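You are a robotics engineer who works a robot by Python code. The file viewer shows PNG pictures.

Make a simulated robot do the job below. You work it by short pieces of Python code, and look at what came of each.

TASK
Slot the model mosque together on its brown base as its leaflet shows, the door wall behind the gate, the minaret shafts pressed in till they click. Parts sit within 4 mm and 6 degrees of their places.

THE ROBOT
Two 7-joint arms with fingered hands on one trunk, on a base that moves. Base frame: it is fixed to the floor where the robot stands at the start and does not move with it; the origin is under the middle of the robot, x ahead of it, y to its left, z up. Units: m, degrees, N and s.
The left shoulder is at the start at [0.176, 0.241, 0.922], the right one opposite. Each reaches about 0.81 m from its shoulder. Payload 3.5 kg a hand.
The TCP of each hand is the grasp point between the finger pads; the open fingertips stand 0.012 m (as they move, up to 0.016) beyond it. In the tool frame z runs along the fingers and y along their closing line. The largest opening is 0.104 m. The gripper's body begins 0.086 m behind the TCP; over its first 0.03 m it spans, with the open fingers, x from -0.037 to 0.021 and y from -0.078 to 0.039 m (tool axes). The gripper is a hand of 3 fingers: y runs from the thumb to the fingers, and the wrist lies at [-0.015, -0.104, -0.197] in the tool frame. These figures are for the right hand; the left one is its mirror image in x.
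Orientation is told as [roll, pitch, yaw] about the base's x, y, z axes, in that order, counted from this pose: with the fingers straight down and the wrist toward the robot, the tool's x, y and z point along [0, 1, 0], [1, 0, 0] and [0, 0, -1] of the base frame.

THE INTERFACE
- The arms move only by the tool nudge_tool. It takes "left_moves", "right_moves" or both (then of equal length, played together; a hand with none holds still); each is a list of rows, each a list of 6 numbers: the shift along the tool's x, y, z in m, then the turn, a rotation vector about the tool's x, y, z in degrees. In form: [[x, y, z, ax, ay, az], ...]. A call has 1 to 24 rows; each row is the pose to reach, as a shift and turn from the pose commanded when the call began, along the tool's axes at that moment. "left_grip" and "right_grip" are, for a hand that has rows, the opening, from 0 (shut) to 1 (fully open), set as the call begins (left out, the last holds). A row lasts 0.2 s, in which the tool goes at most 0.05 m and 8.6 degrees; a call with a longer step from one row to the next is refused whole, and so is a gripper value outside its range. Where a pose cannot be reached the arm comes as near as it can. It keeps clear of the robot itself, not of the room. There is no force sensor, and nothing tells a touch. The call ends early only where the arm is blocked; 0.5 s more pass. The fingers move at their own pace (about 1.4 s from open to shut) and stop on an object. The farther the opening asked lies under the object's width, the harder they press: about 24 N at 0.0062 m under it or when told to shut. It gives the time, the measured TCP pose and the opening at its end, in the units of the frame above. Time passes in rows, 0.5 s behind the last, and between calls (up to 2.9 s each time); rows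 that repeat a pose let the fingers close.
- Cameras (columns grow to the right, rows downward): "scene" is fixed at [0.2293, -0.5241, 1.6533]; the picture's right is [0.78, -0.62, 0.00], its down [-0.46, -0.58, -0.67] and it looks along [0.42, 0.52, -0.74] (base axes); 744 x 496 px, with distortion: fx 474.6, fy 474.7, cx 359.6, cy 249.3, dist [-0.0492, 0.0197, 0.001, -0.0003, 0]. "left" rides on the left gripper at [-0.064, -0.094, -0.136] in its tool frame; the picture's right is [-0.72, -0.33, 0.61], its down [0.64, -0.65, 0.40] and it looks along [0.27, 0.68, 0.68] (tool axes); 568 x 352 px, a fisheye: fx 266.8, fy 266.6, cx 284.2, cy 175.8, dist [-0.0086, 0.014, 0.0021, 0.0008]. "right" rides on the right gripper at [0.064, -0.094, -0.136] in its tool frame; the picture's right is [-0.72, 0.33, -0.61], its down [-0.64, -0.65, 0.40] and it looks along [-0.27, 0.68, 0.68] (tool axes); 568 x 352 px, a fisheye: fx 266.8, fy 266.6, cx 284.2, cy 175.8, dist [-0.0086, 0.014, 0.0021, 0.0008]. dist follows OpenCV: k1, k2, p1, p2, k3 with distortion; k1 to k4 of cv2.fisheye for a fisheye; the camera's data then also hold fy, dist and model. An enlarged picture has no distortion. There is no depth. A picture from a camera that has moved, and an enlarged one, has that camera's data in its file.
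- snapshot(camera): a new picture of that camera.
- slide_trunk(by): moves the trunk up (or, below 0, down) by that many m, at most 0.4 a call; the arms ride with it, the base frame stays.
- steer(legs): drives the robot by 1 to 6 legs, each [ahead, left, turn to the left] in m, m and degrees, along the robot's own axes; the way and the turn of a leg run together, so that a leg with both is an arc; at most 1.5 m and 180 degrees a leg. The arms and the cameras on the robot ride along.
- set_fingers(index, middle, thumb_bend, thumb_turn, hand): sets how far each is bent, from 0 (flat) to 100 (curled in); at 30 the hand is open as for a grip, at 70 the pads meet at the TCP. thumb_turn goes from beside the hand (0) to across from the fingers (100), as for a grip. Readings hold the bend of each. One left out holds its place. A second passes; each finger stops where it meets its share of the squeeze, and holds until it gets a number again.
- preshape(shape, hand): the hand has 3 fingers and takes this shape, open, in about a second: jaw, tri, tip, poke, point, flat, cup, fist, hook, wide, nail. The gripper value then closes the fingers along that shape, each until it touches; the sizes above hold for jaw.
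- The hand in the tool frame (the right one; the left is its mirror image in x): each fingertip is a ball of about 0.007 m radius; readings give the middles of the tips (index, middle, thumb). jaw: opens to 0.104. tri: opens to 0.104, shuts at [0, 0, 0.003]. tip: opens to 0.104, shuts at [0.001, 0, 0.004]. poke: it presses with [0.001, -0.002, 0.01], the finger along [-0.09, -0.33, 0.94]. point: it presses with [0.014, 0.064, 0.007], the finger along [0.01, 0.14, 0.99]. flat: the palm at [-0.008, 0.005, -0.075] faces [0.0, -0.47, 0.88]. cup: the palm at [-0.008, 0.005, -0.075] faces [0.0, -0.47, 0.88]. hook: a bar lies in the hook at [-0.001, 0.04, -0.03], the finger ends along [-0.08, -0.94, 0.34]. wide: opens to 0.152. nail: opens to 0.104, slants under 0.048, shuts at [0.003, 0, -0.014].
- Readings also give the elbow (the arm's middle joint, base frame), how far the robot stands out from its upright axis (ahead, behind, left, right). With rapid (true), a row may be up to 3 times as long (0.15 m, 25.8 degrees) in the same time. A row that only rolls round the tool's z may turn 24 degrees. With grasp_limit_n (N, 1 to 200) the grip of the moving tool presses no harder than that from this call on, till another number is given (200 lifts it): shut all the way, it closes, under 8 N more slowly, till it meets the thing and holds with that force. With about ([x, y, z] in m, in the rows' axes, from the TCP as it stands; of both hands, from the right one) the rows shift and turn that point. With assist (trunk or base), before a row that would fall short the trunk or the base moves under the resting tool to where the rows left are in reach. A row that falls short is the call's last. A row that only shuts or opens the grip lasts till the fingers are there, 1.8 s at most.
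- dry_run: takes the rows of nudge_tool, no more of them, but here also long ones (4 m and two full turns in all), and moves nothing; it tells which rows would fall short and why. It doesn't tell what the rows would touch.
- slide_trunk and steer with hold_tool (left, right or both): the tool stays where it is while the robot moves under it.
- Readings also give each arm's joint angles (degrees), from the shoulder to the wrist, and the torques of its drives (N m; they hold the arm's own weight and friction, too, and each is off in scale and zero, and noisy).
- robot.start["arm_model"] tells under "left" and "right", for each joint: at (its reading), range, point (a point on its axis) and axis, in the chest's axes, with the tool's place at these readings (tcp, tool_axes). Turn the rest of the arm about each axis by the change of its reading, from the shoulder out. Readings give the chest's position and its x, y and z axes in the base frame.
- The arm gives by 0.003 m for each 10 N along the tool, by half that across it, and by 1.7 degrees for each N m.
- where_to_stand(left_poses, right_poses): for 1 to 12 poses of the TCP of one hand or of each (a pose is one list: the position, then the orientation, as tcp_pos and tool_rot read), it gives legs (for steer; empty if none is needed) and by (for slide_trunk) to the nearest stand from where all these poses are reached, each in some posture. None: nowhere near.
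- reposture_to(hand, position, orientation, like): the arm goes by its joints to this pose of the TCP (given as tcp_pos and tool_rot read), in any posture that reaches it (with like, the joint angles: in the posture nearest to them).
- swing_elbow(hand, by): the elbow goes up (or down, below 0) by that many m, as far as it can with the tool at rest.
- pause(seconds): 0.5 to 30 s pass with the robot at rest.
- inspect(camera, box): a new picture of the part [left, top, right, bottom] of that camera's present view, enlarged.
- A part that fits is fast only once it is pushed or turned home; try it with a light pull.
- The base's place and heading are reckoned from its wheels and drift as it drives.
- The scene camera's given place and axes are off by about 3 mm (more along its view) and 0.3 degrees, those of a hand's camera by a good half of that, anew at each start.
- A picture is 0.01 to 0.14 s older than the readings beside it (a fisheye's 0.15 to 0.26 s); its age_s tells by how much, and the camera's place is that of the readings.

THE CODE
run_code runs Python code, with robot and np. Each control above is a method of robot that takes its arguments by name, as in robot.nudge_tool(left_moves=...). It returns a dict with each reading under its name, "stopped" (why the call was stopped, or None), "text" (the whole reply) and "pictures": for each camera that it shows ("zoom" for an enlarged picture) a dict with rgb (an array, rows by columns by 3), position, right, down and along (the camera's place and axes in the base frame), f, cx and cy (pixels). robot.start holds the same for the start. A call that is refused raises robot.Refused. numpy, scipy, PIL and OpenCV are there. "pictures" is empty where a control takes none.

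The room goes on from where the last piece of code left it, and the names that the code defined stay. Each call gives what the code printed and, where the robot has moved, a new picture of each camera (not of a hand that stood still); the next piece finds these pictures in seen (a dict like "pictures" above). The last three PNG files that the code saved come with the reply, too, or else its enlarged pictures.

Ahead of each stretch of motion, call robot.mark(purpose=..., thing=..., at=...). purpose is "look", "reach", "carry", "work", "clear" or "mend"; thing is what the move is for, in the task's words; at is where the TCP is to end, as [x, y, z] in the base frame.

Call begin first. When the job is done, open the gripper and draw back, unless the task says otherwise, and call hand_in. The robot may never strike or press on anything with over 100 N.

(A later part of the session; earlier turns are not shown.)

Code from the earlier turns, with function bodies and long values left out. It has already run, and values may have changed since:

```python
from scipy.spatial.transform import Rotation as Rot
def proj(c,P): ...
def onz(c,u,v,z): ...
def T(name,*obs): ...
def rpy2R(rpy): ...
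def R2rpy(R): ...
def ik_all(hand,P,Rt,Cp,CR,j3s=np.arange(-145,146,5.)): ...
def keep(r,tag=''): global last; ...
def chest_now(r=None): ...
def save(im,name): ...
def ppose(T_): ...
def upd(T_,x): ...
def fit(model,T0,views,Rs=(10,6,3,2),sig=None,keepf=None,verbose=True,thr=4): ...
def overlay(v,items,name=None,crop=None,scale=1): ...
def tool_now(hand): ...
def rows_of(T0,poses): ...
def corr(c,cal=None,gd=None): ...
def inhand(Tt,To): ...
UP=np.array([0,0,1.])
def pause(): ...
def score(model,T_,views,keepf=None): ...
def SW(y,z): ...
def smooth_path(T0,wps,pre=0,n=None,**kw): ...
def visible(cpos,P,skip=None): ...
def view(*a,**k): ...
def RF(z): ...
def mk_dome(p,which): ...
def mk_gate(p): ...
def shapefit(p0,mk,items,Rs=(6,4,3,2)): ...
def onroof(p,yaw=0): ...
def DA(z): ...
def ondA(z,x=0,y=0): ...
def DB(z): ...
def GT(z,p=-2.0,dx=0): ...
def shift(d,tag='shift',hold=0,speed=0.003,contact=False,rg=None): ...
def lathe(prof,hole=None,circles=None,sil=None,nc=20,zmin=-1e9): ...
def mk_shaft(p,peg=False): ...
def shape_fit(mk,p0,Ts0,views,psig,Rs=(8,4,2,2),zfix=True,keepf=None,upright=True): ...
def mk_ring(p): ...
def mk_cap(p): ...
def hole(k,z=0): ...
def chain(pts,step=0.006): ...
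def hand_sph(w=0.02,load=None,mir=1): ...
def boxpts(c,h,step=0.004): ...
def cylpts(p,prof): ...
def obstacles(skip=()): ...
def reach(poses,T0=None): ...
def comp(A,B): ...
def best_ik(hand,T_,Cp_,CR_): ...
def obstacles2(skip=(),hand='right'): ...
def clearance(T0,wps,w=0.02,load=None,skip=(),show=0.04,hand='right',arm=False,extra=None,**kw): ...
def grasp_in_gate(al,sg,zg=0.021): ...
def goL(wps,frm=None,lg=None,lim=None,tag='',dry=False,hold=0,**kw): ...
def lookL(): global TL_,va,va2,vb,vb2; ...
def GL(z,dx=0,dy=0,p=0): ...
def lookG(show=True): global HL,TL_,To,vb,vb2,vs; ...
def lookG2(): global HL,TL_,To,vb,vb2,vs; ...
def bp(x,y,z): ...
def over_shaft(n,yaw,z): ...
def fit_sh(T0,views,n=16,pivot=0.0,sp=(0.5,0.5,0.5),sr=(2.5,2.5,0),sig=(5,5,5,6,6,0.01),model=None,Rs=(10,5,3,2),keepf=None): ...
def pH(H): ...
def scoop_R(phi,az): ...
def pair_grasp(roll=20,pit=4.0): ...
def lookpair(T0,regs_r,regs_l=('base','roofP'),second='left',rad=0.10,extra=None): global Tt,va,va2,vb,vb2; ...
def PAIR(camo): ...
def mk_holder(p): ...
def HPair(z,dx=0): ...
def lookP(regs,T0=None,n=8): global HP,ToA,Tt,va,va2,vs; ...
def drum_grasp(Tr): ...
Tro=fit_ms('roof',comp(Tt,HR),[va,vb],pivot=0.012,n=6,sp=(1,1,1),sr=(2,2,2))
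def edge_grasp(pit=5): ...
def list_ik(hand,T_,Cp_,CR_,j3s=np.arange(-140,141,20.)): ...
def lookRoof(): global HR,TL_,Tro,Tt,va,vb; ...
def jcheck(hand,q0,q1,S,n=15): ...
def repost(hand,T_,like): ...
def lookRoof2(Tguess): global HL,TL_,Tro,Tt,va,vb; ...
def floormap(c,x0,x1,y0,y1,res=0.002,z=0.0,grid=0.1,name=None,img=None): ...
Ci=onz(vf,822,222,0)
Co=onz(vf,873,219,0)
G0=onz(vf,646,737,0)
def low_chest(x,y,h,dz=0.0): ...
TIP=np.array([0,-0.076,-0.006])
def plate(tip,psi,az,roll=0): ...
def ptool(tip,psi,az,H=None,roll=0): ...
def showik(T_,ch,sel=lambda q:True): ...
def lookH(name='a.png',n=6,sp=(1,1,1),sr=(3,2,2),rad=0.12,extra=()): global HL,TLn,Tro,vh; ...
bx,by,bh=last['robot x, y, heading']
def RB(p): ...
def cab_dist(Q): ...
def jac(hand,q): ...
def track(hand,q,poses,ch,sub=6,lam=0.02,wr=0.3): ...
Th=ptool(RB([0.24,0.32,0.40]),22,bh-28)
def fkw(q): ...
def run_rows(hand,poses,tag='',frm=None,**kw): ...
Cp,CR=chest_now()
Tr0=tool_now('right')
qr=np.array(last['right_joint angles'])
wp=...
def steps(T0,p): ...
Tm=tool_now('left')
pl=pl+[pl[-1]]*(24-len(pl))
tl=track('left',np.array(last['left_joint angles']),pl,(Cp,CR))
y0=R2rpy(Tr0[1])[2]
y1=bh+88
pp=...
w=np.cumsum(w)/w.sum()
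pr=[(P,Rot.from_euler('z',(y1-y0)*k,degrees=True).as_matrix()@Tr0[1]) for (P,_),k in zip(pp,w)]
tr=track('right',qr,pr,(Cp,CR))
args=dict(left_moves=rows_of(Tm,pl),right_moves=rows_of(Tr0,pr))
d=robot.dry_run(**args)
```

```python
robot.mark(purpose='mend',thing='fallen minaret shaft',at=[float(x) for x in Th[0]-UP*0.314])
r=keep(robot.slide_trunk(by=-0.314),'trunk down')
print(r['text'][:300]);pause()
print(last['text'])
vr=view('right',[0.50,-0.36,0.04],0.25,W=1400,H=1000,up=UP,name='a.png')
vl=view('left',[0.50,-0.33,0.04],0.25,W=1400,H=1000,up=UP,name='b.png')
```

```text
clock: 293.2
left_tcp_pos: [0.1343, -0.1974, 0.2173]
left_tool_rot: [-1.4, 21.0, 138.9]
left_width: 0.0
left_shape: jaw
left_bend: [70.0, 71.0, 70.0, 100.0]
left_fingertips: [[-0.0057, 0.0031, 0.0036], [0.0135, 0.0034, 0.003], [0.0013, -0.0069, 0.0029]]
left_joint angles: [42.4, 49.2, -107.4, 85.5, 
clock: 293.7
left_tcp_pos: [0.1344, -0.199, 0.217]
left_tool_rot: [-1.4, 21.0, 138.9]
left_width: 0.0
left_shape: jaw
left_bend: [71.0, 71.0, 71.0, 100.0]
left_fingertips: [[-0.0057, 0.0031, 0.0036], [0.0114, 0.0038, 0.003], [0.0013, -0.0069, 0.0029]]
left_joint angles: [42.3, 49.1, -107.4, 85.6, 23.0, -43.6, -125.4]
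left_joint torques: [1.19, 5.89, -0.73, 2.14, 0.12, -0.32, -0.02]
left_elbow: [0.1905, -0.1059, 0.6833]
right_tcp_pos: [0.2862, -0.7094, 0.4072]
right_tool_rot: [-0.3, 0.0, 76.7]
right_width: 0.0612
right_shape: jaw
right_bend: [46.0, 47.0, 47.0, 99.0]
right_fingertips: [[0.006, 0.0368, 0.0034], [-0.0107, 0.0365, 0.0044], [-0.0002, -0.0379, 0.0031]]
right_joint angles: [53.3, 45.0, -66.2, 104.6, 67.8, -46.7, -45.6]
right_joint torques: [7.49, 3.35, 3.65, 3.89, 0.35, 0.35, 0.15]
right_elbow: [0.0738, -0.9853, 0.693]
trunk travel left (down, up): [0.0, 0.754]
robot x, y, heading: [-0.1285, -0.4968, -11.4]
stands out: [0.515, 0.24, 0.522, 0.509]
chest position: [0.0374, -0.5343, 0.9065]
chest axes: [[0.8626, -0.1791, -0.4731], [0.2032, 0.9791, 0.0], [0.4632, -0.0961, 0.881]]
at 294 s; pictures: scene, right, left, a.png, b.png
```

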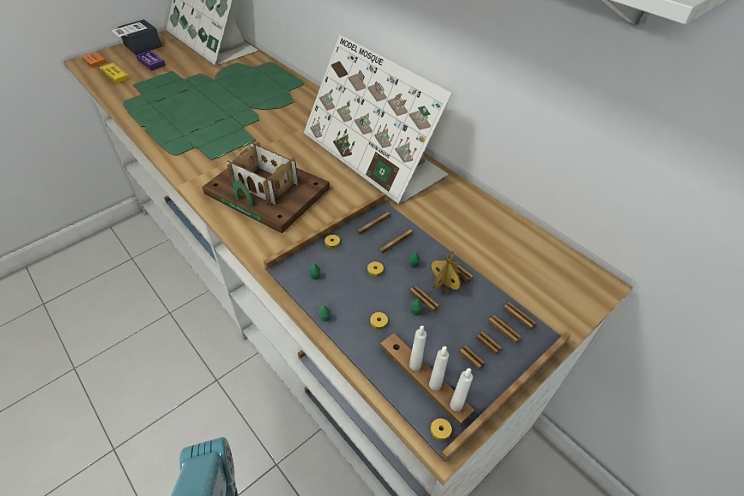

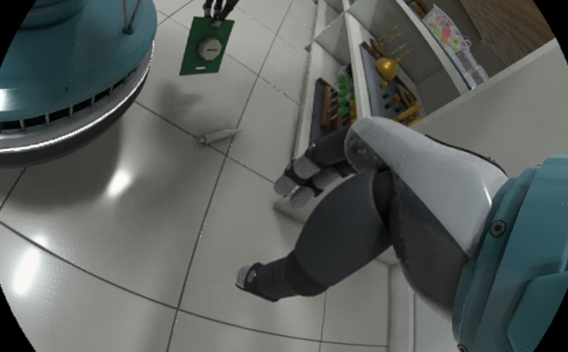

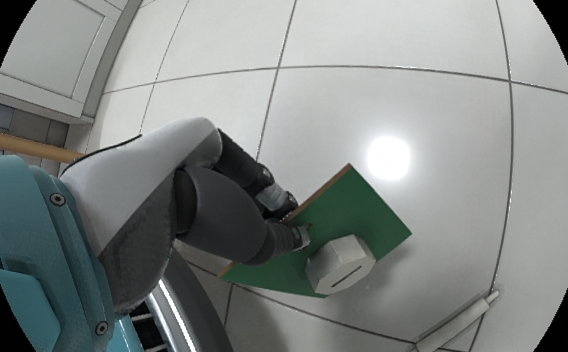

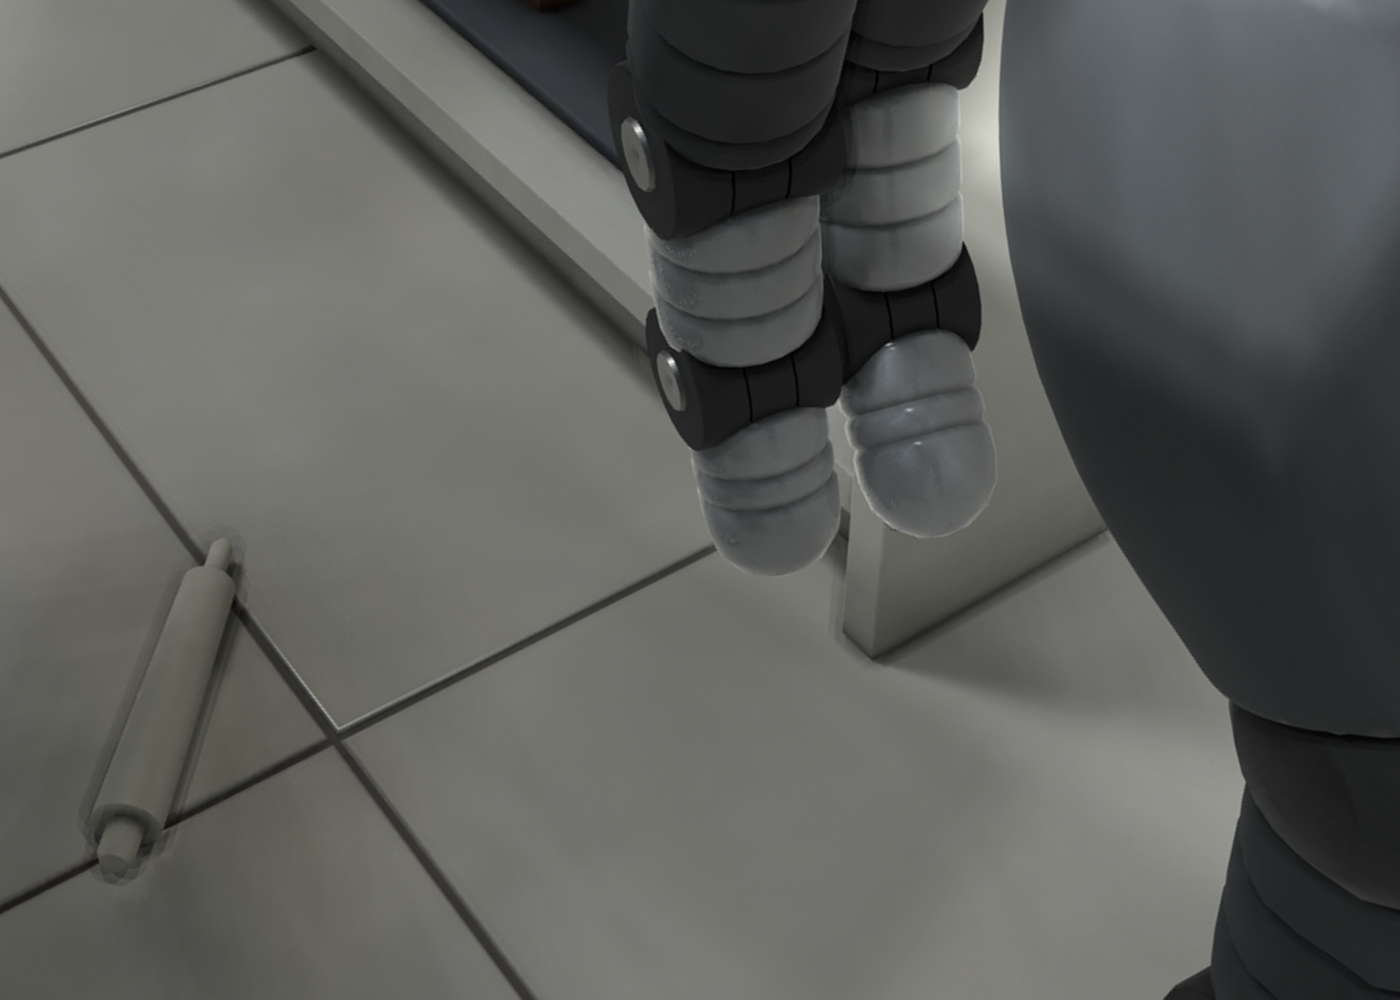

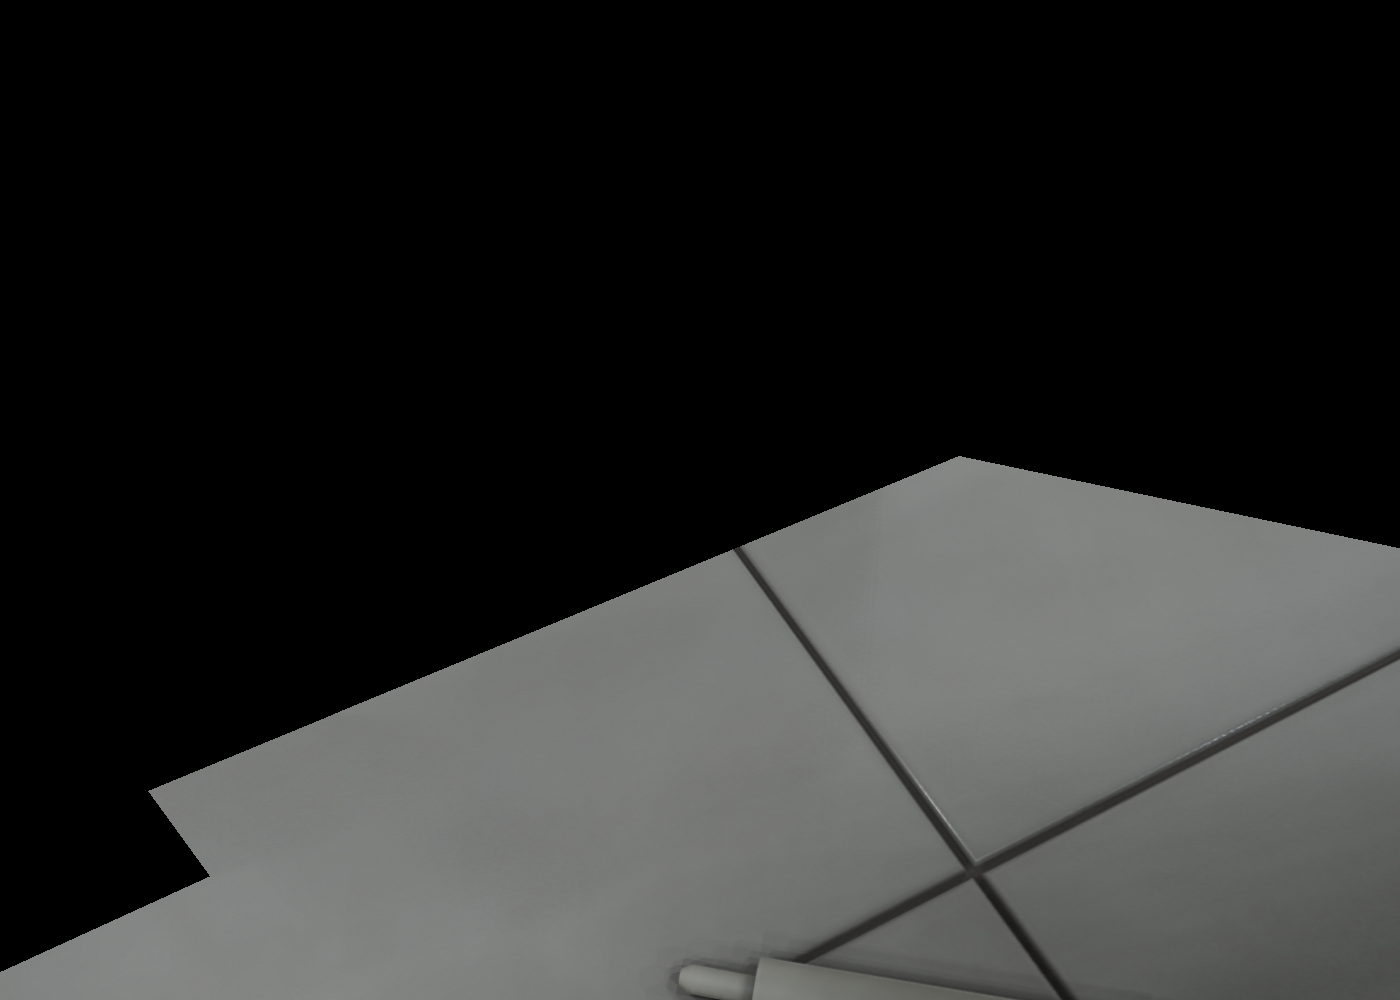

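```python
G1=onz(vr,337,735,0);Co1=onz(vr,875,657,0);Ci1=onz(vr,845,632,0);print(G1-G0,Co1-Co,Ci1-Ci)
def az_(a,b): return np.degrees(np.arctan2(*(b-a)[[1,0]]))
print('grid dirs',az_(onz(vr,0,908,0),onz(vr,712,548,0)),az_(onz(vr,530,999,0),onz(vr,0,292,0)),'panel',az_(Co1,onz(vr,1108,531,0)))
print('left cam grid',onz(vl,975,870,0)-G0,az_(onz(vl,1066,999,0),onz(vl,737,548,0)))
print('foot',onz(vr,125,826,0.0115),'shoulder',onz(vr,209,585,0.0095))
lookH(sr=(4,2,2),n=8)
print('tip',Tro[0]+Tro[1]@TIP)
Cp,CR=chest_now();print('shoulder',Cp+CR@np.array([0.02,0.2405,0]),low_chest(bx,by,bh))
```

```text
[-0.0019 -0.0117  0.    ] [-0.0031 -0.0124  0.    ] [-0.0035 -0.0141  0.    ]
grid dirs 0.4977825961887867 90.68342555385772 panel -0.2179719935297778
left cam grid [-0.0058 -0.0125  0.    ] 0.6294770153765237
foot [ 0.2775 -0.3545  0.0115] shoulder [ 0.3464 -0.2691  0.0095]
scores [456, 456, 262, 221, 189, 189] [ 152.94 -220.86  160.42] [67.11 -0.06 50.8 ]
in hand [ 5.26 -6.62 63.41] [-91.81  -0.54 178.31] tips [[-0.0057, 0.0031, 0.0036], [0.0114, 0.0038, 0.003], [0.0013, -0.0069, 0.0029]]
tip [ 0.1716 -0.236   0.0881]
shoulder [ 0.1035 -0.3024  0.897 ] (array([ 0.0362, -0.5299,  0.906 ]), array([[ 0.8679,  0.1977,  0.4557],
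       [-0.175 ,  0.9803, -0.0919],
       [-0.4648,  0.    ,  0.8854]]))
at 294 s; pictures: a.png
```

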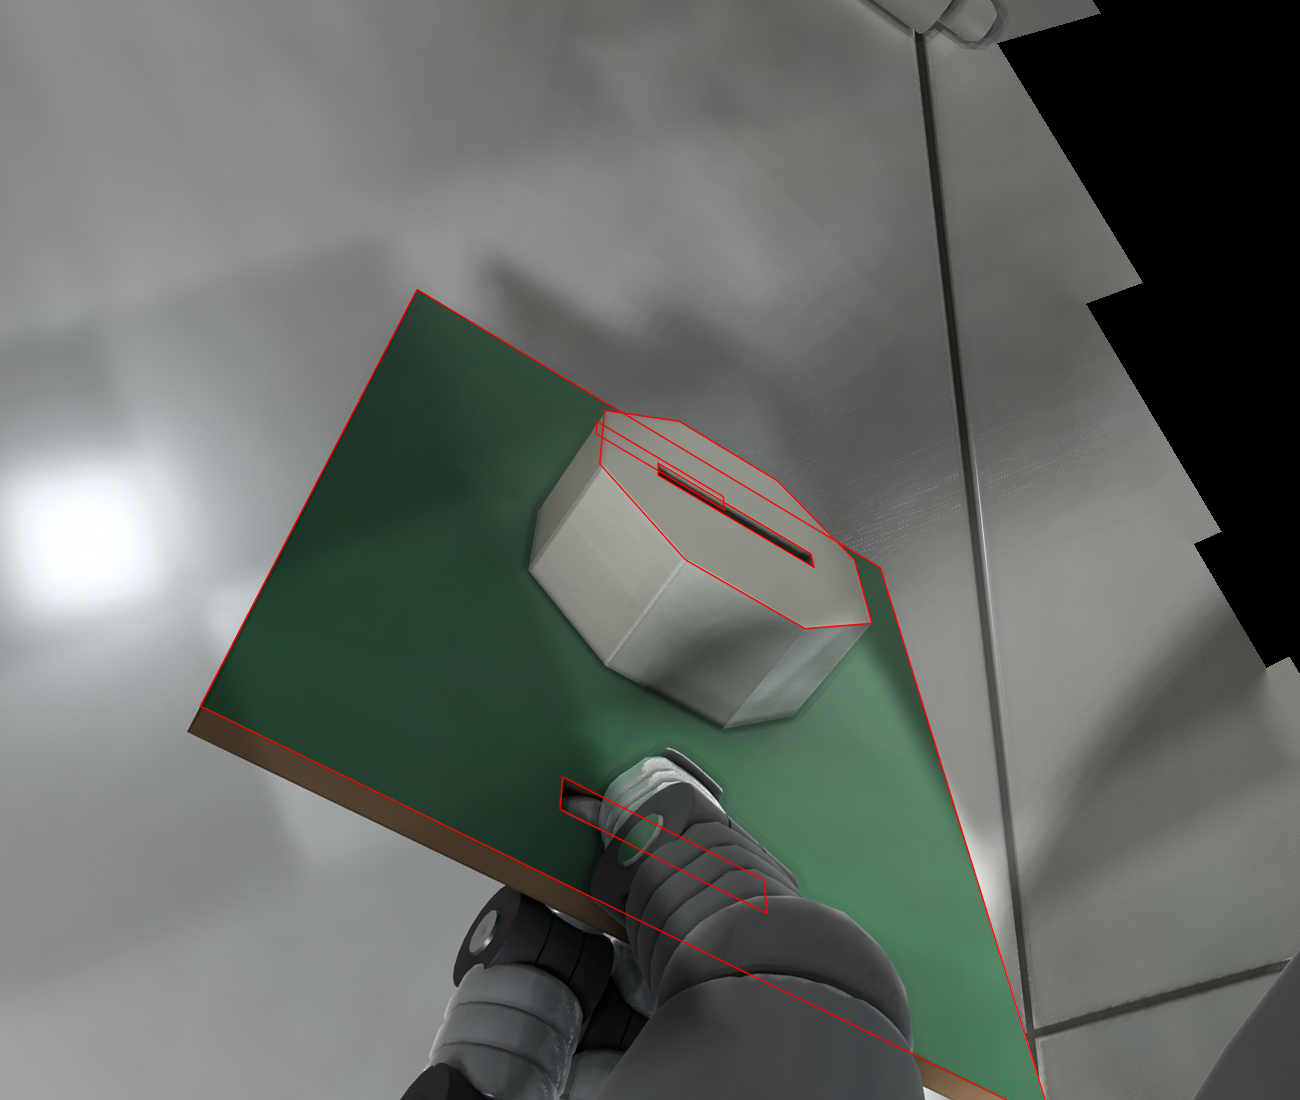

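```python
Co=Co1.copy();ROOMA=0.5
bx,by,bh=last['robot x, y, heading']
Tg=ptool(RB([0.10,0.35,0.035]),22,-39)
robot.mark(purpose='mend',thing='fallen minaret shaft',at=[float(x) for x in Tg[0]+np.array([0.24,-0.109,0])])
r=goL([Tg],vmax=0.03,acc=0.008,tag='plate low')
if r is not None:
    d=Rot.from_euler('z',-bh,degrees=True).as_matrix()@(np.array([0.110,-0.606,0])-np.array([bx,by,0]));print(d)
    r=keep(robot.steer(legs=[[float(d[0]),float(d[1]),0]]),'to stand 1');print(r['stopped'],r['robot x, y, heading'],r['left_elbow'],r['stands out'])
    pause()
    vr=view('right',[0.38,-0.35,0.03],0.22,W=1400,H=1000,up=UP,name='b.png')
    lookH(rad=0.15)
    print('tip',Tro[0]+Tro[1]@TIP)
```

```text
left t 295.9 rows 9 stopped None at [   1.9 -136.8  165. ] [ -1.21  20.05 138.84] err [-0.3  0.8 -0.1] [ 0.11  0.06 -0.35] w 0.0 q [21.8, 38.9, -103.4, 58.0, 2.2, -27.5, -109.2] tq [-3.5, 5.81, -1.97, 0.79, 0.16, -0.19, -0.04] elbow [0.104, -0.1316, 0.6463]
[ 0.2554 -0.0599  0.    ]
None [0.112, -0.6126, -11.6] [0.3431, -0.2371, 0.6475] [0.515, 0.24, 0.474, 0.509]
scores [379, 215, 192, 142, 139, 94] [ 260.98 -268.65  107.98] [66.54 -0.01 46.68]
in hand [ 6.59 -7.27 62.97] [ -93.58   -1.95 -177.74] tips [[-0.0045, 0.0045, 0.0037], [0.0103, 0.0044, 0.0034], [-0.0003, -0.0059, 0.0027]]
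tip [ 0.279  -0.2856  0.0359]
at 298 s; pictures: scene, right, left, b.png, a.png
```

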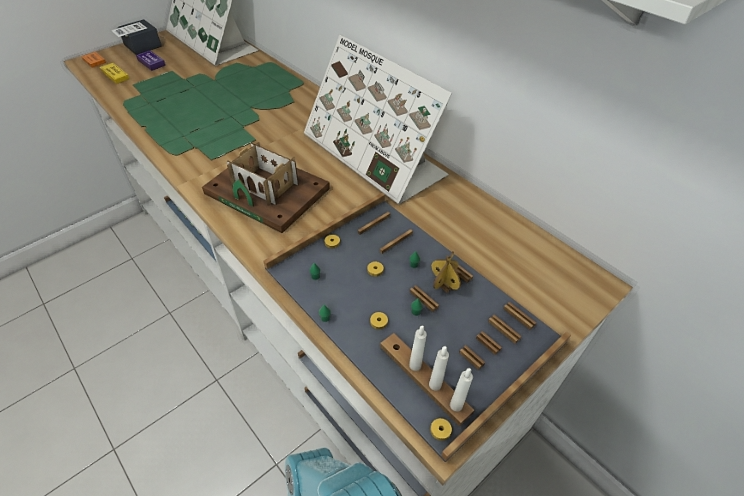

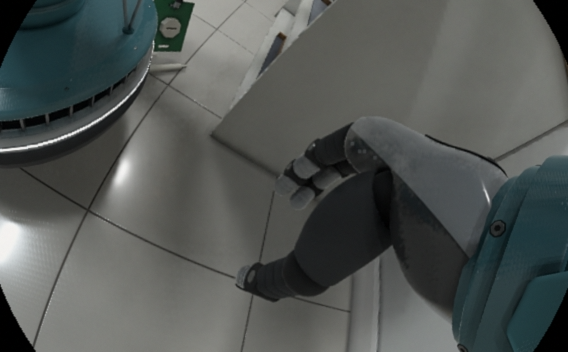

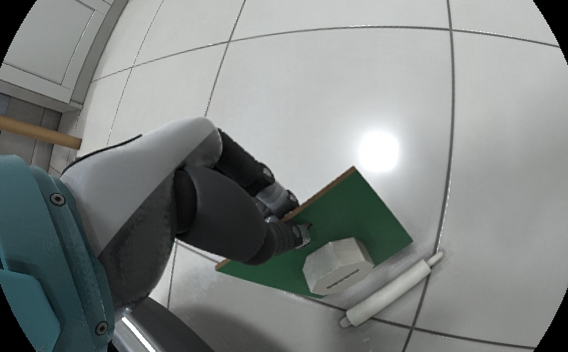

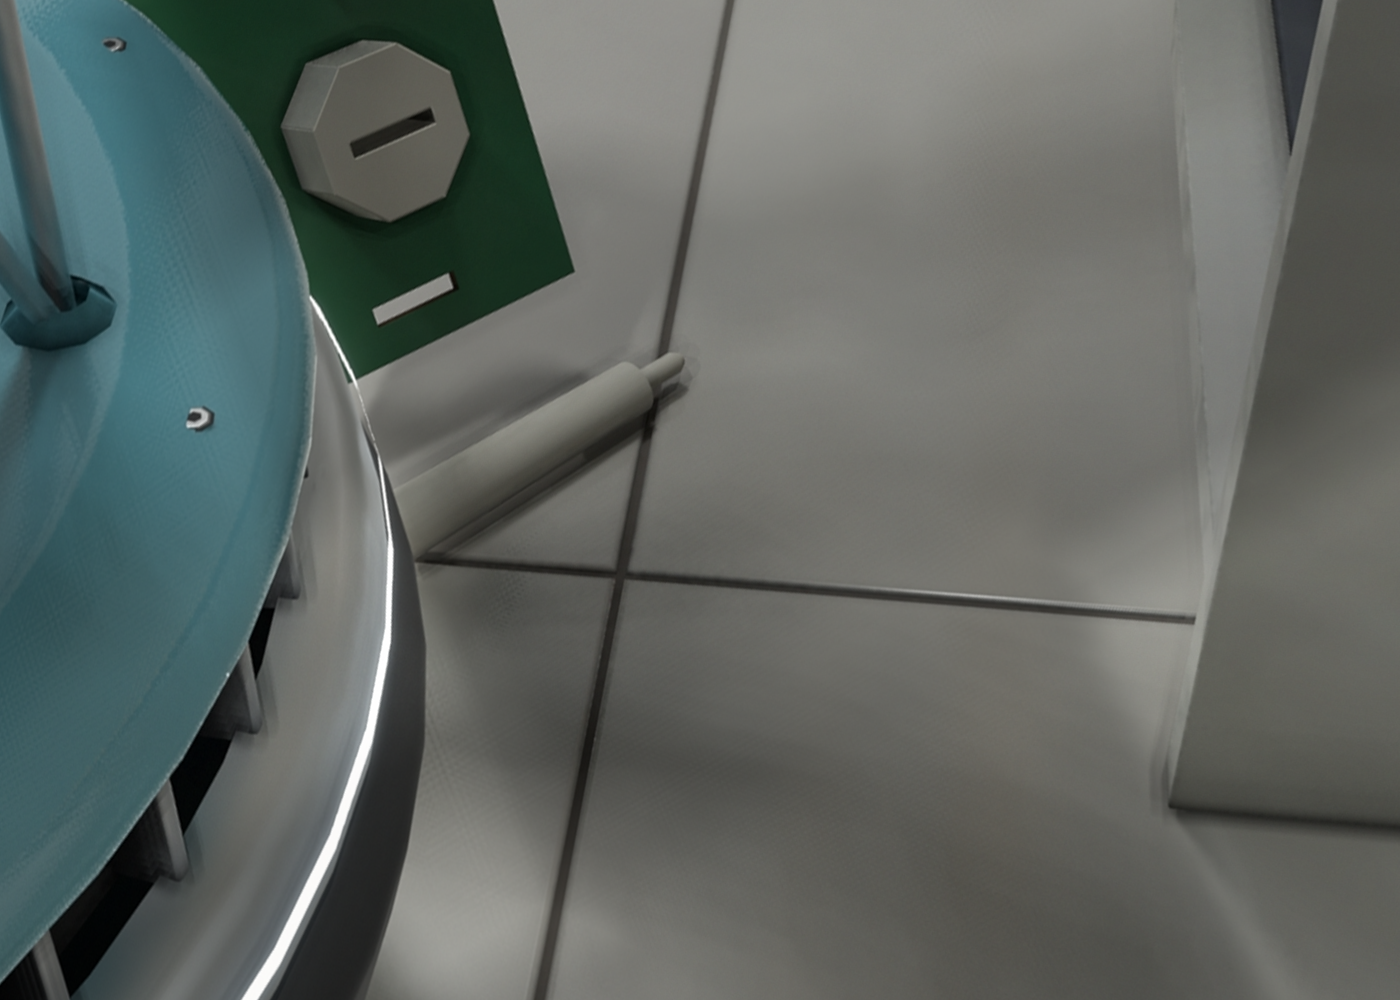

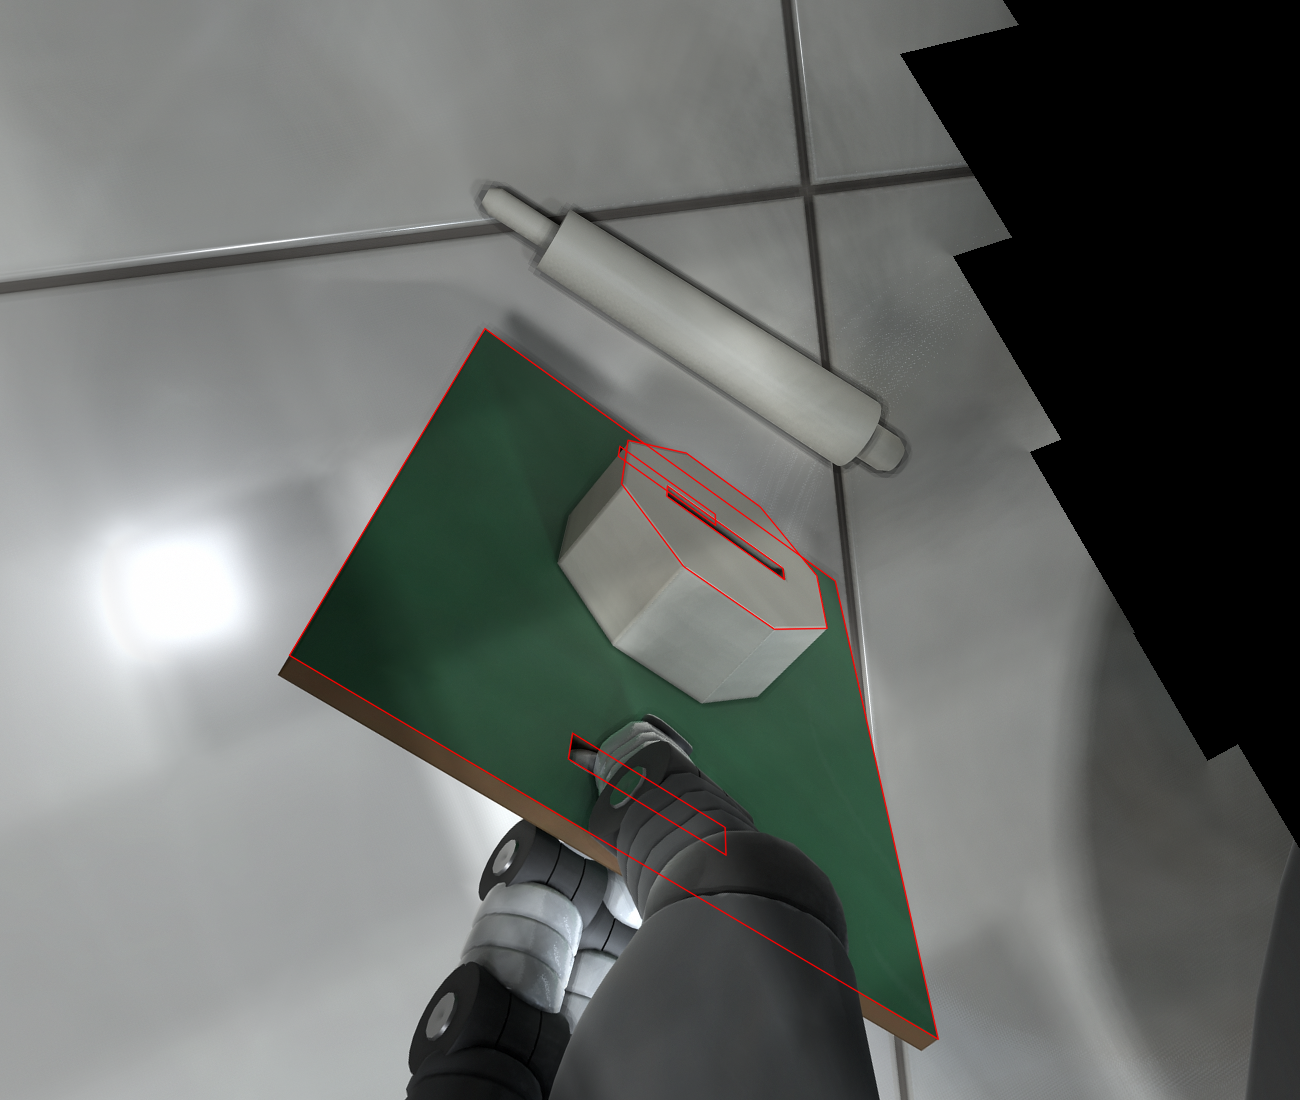

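```python
print('grid L',onz(vh,807,190,0),'grid R',onz(vr,621,575,0));T('grid',(vh,807,190),(vr,621,575))
Co=onz(vr,1170,805,0);print('Co',Co,'panel az',az_(Co,onz(vr,1399,824,0)),'grid az',az_(onz(vr,430,561,0),onz(vr,1190,620,0)))
T('roof corner',(vh,485,329),(vr,574,271));print(Tro[0]+Tro[1]@np.array([0.061,-0.076,0]),Tro[0]+Tro[1]@np.array([-0.061,-0.076,0]))
SHP=mk_shaft([11.5,9.5,110,4,22,1.5],peg=True)
def lying(foot,az,tilt=1.04):
    a=np.radians(az);t=np.radians(tilt);z=np.array([np.cos(a)*np.cos(t),np.sin(a)*np.cos(t),-np.sin(t)]);y=np.cross(z,UP);y/=np.linalg.norm(y)
    return np.array([foot[0],foot[1],0.0115 if len(foot)<3 else foot[2]]),np.c_[np.cross(y,z),y,z]
f_=onz(vh,860,433,0.0115);s_=onz(vh,556,239,0.0095);print(f_,s_,np.linalg.norm(s_-f_),az_(f_,s_))
Ts=lying(f_,az_(f_,s_))
for vs in ([vh],[vh,vr]):
    Tq=fit(SHP,Ts,vs,Rs=(8,5,3,2));print(np.round(Tq[0]*1000,1),np.round((Tq[0]+Tq[1][:,2]*0.11)*1000,1))
save(overlay(vh,[(SHP,Tq)],crop=60,scale=1.5),'a.png');save(overlay(vr,[(SHP,Tq),('roof',Tro)],crop=60),'b.png')
```

```text
grid L [ 0.3531 -0.3525  0.    ] grid R [ 0.3553 -0.3563  0.    ]
grid [ 0.3541 -0.3535 -0.003 ] [0.72, 0.72]
Co [ 0.5283 -0.4321  0.    ] panel az 0.5750428852860038 grid az 0.5094914092907236
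roof corner [ 0.3233 -0.2458  0.0357] [0.48, 0.48]
[ 0.3249 -0.245   0.0383] [ 0.2412 -0.3338  0.0383]
[ 0.2774 -0.3575  0.0115] [ 0.3462 -0.2716  0.0095] 0.11012144659603244 51.32729737250714
fit [ 277.83 -357.25   13.17] [160.48 -87.    70.44] [(112, 108, 0.08)]
[ 277.8 -357.2   13.2] [ 347.1 -272.     7.7]
fit [ 279.3  -356.11   10.53] [179.79 -89.    51.41] [(110, 110, 0.14), (65, 51, 0.25)]
[ 279.3 -356.1   10.5] [ 348.2 -270.4    8.6]
at 298 s; pictures: a.png, b.png
```

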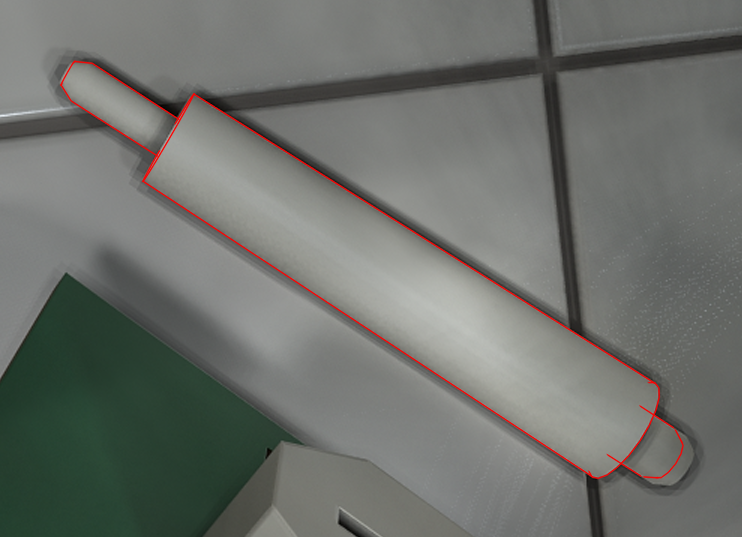

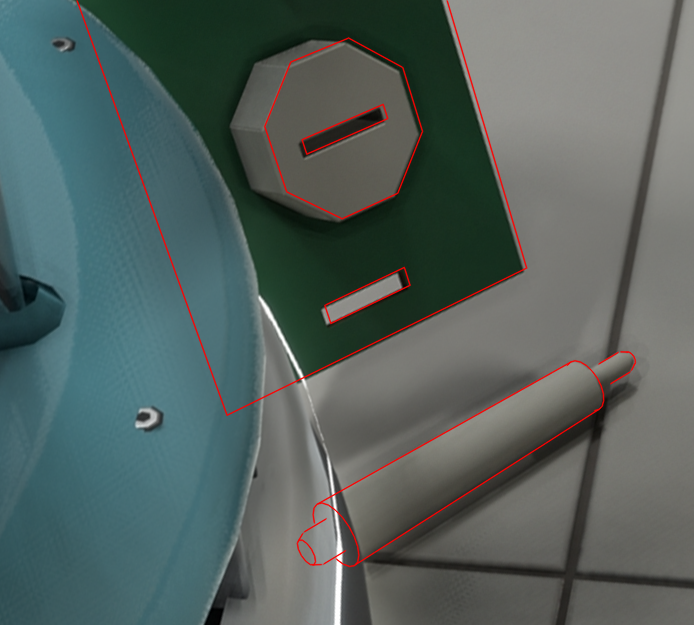

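```python
def uv(a): a=np.radians(a);return np.array([np.cos(a),np.sin(a),0])
def shaft_now(guess=None,name='a.png',rad=0.15,useR=False):
    """roof in hand and shaft on the floor, from the left camera"""
    global Ts
    lookH(name=None,rad=rad,sr=(2,2,2),n=8)
    if guess is not None: Ts=guess
    best=None
    for da in (-8,-4,0,4,8):
      for dl in (-0.008,0,0.008):
        a0=az_(Ts[0],Ts[0]+Ts[1][:,2]);mid=Ts[0]+Ts[1][:,2]*0.055+uv(a0-90)*dl;Ti=lying(mid-uv(a0+da)*0.055,a0+da)
        Ti=fit(SHP,Ti,[vh],Rs=(24,12,6,3,2),verbose=False,sig=(20,20,0.3,10,10,10));sc=score(SHP,Ti,[vh])
        if best is None or sc>best[0]: best=(sc,Ti)
    Ts=best[1];a=az_(Ts[0],Ts[0]+Ts[1][:,2]);tip=Tro[0]+Tro[1]@TIP
    print('shaft score',round(best[0]),'foot',np.round(Ts[0]*1000,1),'shoulder',np.round((Ts[0]+Ts[1][:,2]*0.11)*1000,1),'az',round(a,1),'| tip',np.round(tip*1000,1),'plate head',round(az_(0*UP,Tro[1][:,2]),1),'psi',round(np.degrees(np.arcsin(Tro[1][2,2])),1),'edge dz',round(Tro[1][2,0]*122,1))
    if name: save(overlay(vh,[('roof',Tro),(SHP,Ts,(255,0,255))]),name)
    return a
Ts=lying(f_,51.3);mid=Ts[0]+Ts[1][:,2]*0.055;mid[2]=0.003
p0=mid-uv(-38.7)*0.021
pose0=ptool(p0,24,-38.7);Tm=tool_now('left')
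p=smooth_path(Tm,[pose0],n=4,acc=0.01)
L=np.r_[np.minimum(np.arange(1,21)*0.0015,0.004)];L[-3:]=[0.003,0.002,0.001];L=np.cumsum(L);print(L[-1])
for l in L: p.append(ptool(p0+uv(-38.7+l*25)*l,24,-38.7+l*50))
robot.mark(purpose='mend',thing='fallen minaret shaft',at=[float(x) for x in p[-1][0]])
r=run_rows('left',p,'roll test')
if r is not None:
    pause()
    shaft_now(lying(f_+uv(-36)*0.066*np.array([1,1,0]),54))
    vr=view('right',[0.42,-0.38,0.02],0.16,W=1300,H=900,up=UP,name='b.png')
```

```text
0.07050000000000003
left t 303.7 stopped None at [ 305.1 -308.4  134.9] [ -1.23  20.11 147.51] err [-4.5  0.7  3.5] q [32.1, 30.5, -108.5, 52.3, 25.5, -27.0, -117.8] elbow [0.3819, -0.2862, 0.6214]
scores [168, 146, 138, 120, 120, 119] [ 328.14 -327.94   82.86] [70.53 -0.13 57.41]
in hand [  4.83 -10.64  58.96] [ -89.35   -1.09 -179.85] tips [[-0.0045, 0.0045, 0.0037], [0.0117, 0.002, 0.0017], [-0.001, -0.0063, 0.0031]]
shaft score 135 foot [ 330.8 -392.4   17.7] shoulder [ 389.8 -299.7   11.8] az 57.6 | tip [ 344.8 -338.4    9.2] plate head -32.6 psi 19.5 edge dz 0.3
at 304 s; pictures: scene, left, a.png, b.png
```

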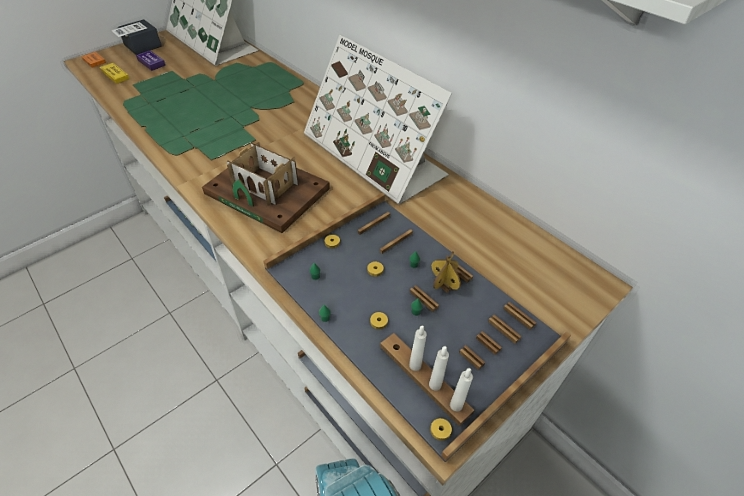

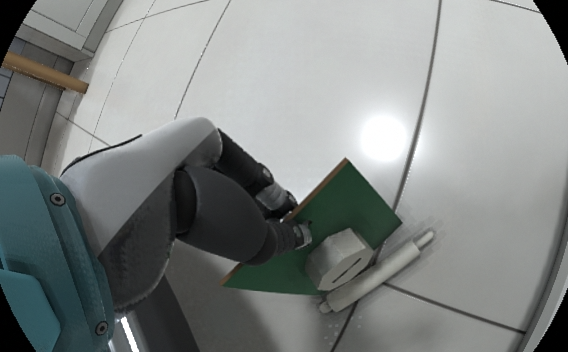

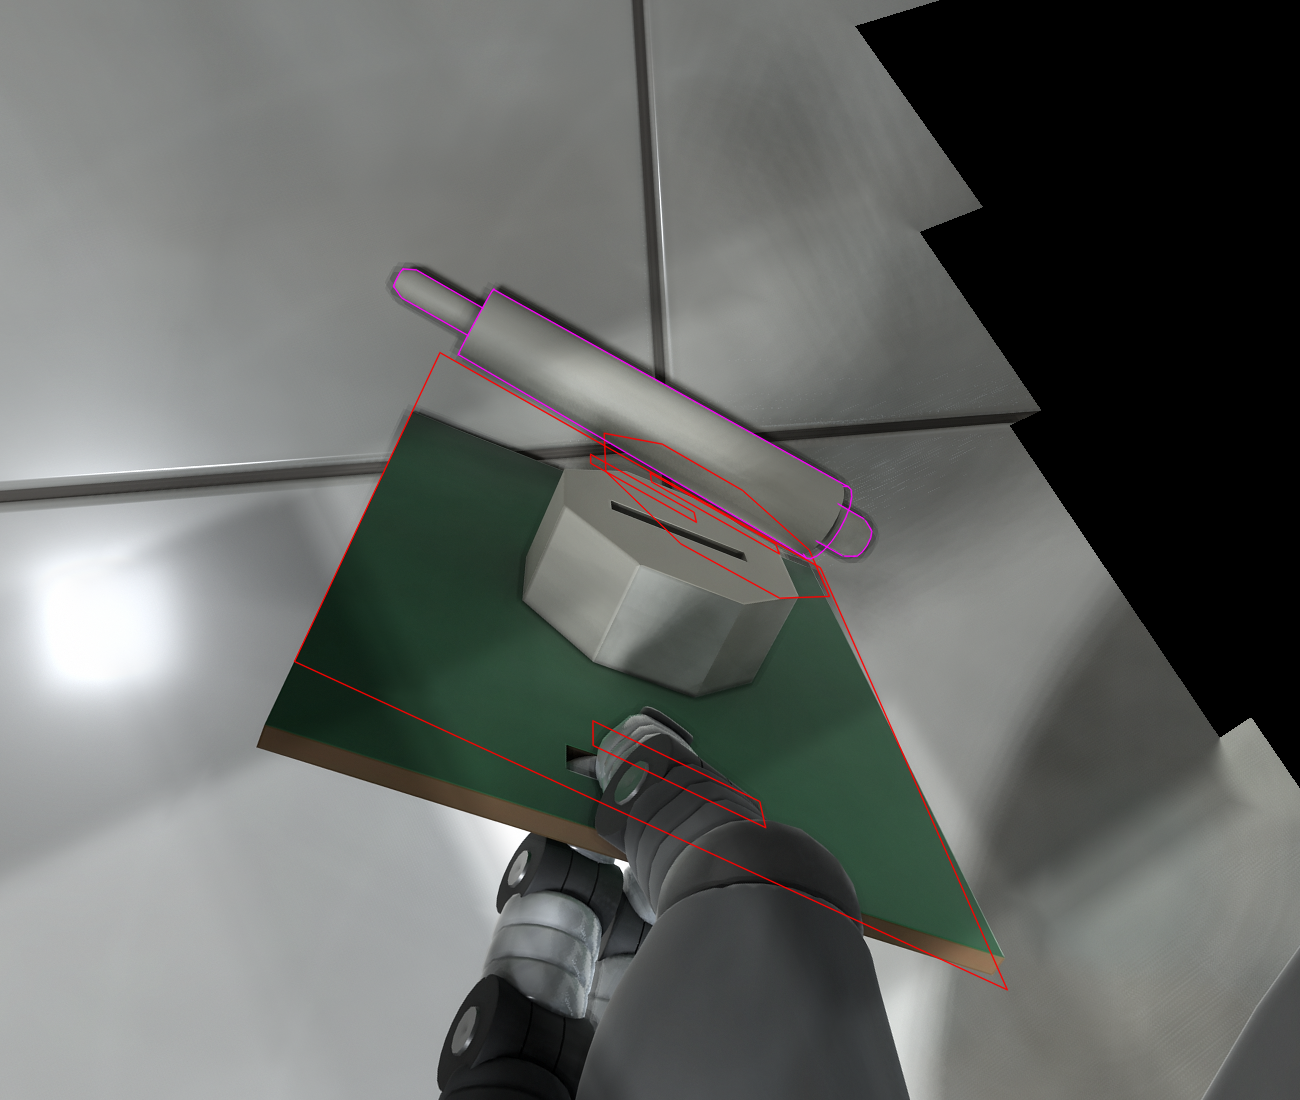

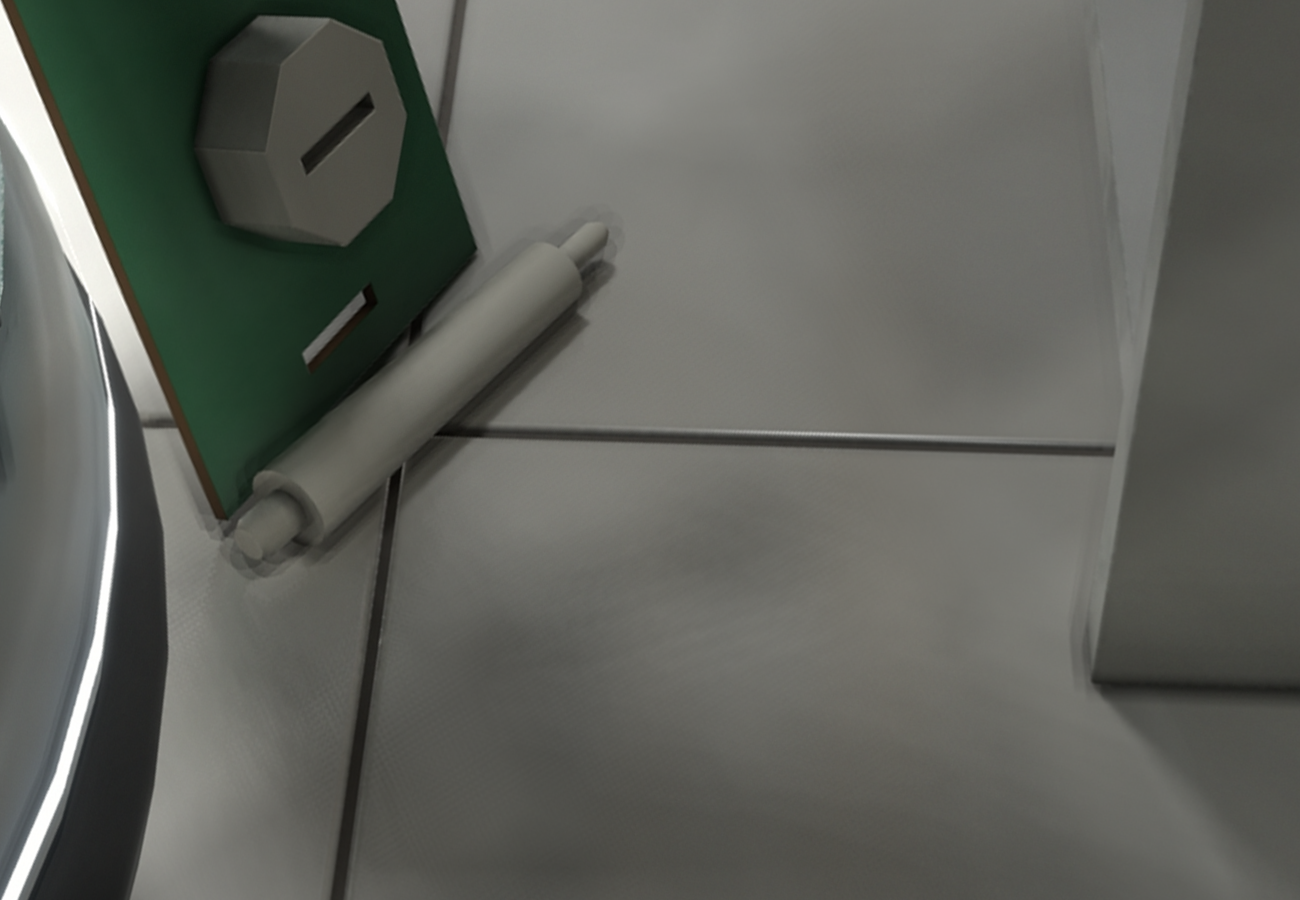

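```python
from scipy.optimize import least_squares
def fit_corners(T0,obs):
    """obs: (view,model point mm,(u,v))"""
    def f(x):
        p,Rm=upd(T0,x);return np.concatenate([proj(corr(v),[p+Rm@(np.array(m)/1000)])[0]-np.array(q) for v,m,q in obs]+[x[:3]*10,x[3:]*1])
    s=least_squares(f,np.zeros(6),x_scale=0.001);print('res',np.round(s.fun[:-6],1));return upd(T0,s.x)
Tq=fit_corners(Tro,[(vh,(61,-76,0),(414,411)),(vh,(61,76,0),(267,725)),(vh,(-61,76,0),(1003,957)),(vh,(16,56.75,0),(566,745))])
Tq=fit('roof',Tq,[vh],Rs=(10,6,3,2));Tro=Tq;HL=inhand(TLn,Tro);print('in hand',*ppose(HL))
def corners(Tr): return np.array([Tr[0]+Tr[1]@np.array([x,-0.076,-0.006]) for x in (0.061,-0.061)])
print(corners(Tro),'psi',np.degrees(np.arcsin(Tro[1][2,2])),'head',az_(0*UP,Tro[1][:,2]))
Tq2=fit('roof',Tq,[vh,vr],Rs=(10,6,3,2));print(corners(Tq2))
Tq3=fit(SHP,lying(Ts[0][:2],57.6),[vh,vr],Rs=(16,10,6,3,2));print(np.round(Tq3[0]*1000,1),np.round((Tq3[0]+Tq3[1][:,2]*0.11)*1000,1))
save(overlay(vh,[('roof',Tro),(SHP,Tq3,(255,0,255))]),'a.png');save(overlay(vr,[('roof',Tro),(SHP,Tq3,(255,0,255))]),'b.png')
print(last['text'])
```

```text
res [ 0.   0.1 -0.8 -0.1 -0.5 -0.2  1.4  0.3]
roof [ 322.36 -324.73   75.72] [72.52  2.31 64.75] [(415, 350, 0.17)]
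in hand [ 5.31 -1.99 63.39] [-87.36  -0.85 172.41]
[[ 0.3626 -0.2796 -0.001 ]
 [ 0.3106 -0.3899  0.0039]] psi 17.46307969595641 head -24.52036103095109
roof [ 322.28 -324.77   74.04] [72.09  2.44 64.78] [(391, 297, 0.36), (318, 231, 0.7)]
[[ 0.3629 -0.28   -0.0026]
 [ 0.3109 -0.3903  0.0025]]
fit [ 331.37 -392.83    9.49] [179.7  -88.87  57.98] [(133, 125, 0.42), (110, 105, 0.21)]
[ 331.4 -392.8    9.5] [ 390.2 -299.9    7.3]
clock: 304.2
left_tcp_pos: [0.3063, -0.3098, 0.1336]
left_tool_rot: [-1.3, 20.0, 147.3]
left_width: 0.0
left_shape: jaw
left_bend: [70.0, 72.0, 71.0, 100.0]
left_fingertips: [[-0.0045, 0.0045, 0.0037], [0.0117, 0.002, 0.0017], [-0.001, -0.0063, 0.0031]]
left_joint angles: [32.0, 30.4, -108.5, 52.1, 25.5, -26.9, -117.8]
left_joint torques: [3.91, 5.33, 0.71, -1.56, -0.58, -0.32, -0.07]
left_elbow: [0.3819, -0.2862, 0.6214]
right_tcp_pos: [0.5311, -0.8172, 0.4065]
right_tool_rot: [-0.3, 0.0, 77.0]
right_width: 0.0612
right_shape: jaw
right_bend: [46.0, 47.0, 47.0, 99.0]
right_fingertips: [[0.006, 0.0368, 0.0034], [-0.0107, 0.0365, 0.0044], [-0.0002, -0.0379, 0.0031]]
right_joint angles: [53.3, 45.0, -66.2, 104.5, 67.9, -46.6, -45.8]
right_joint torques: [7.53, 3.89, 3.73, 4.08, 0.34, 0.32, 0.14]
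right_elbow: [0.3185, -1.094, 0.6926]
trunk travel left (down, up): [0.0, 0.754]
robot x, y, heading: [0.1176, -0.6111, -11.4]
stands out: [0.515, 0.24, 0.438, 0.509]
chest position: [0.2803, -0.6427, 0.9065]
chest axes: [[0.8637, -0.1744, -0.4729], [0.1982, 0.9802, 0.0005], [0.4634, -0.0941, 0.8811]]
at 304 s; pictures: a.png, b.png
```

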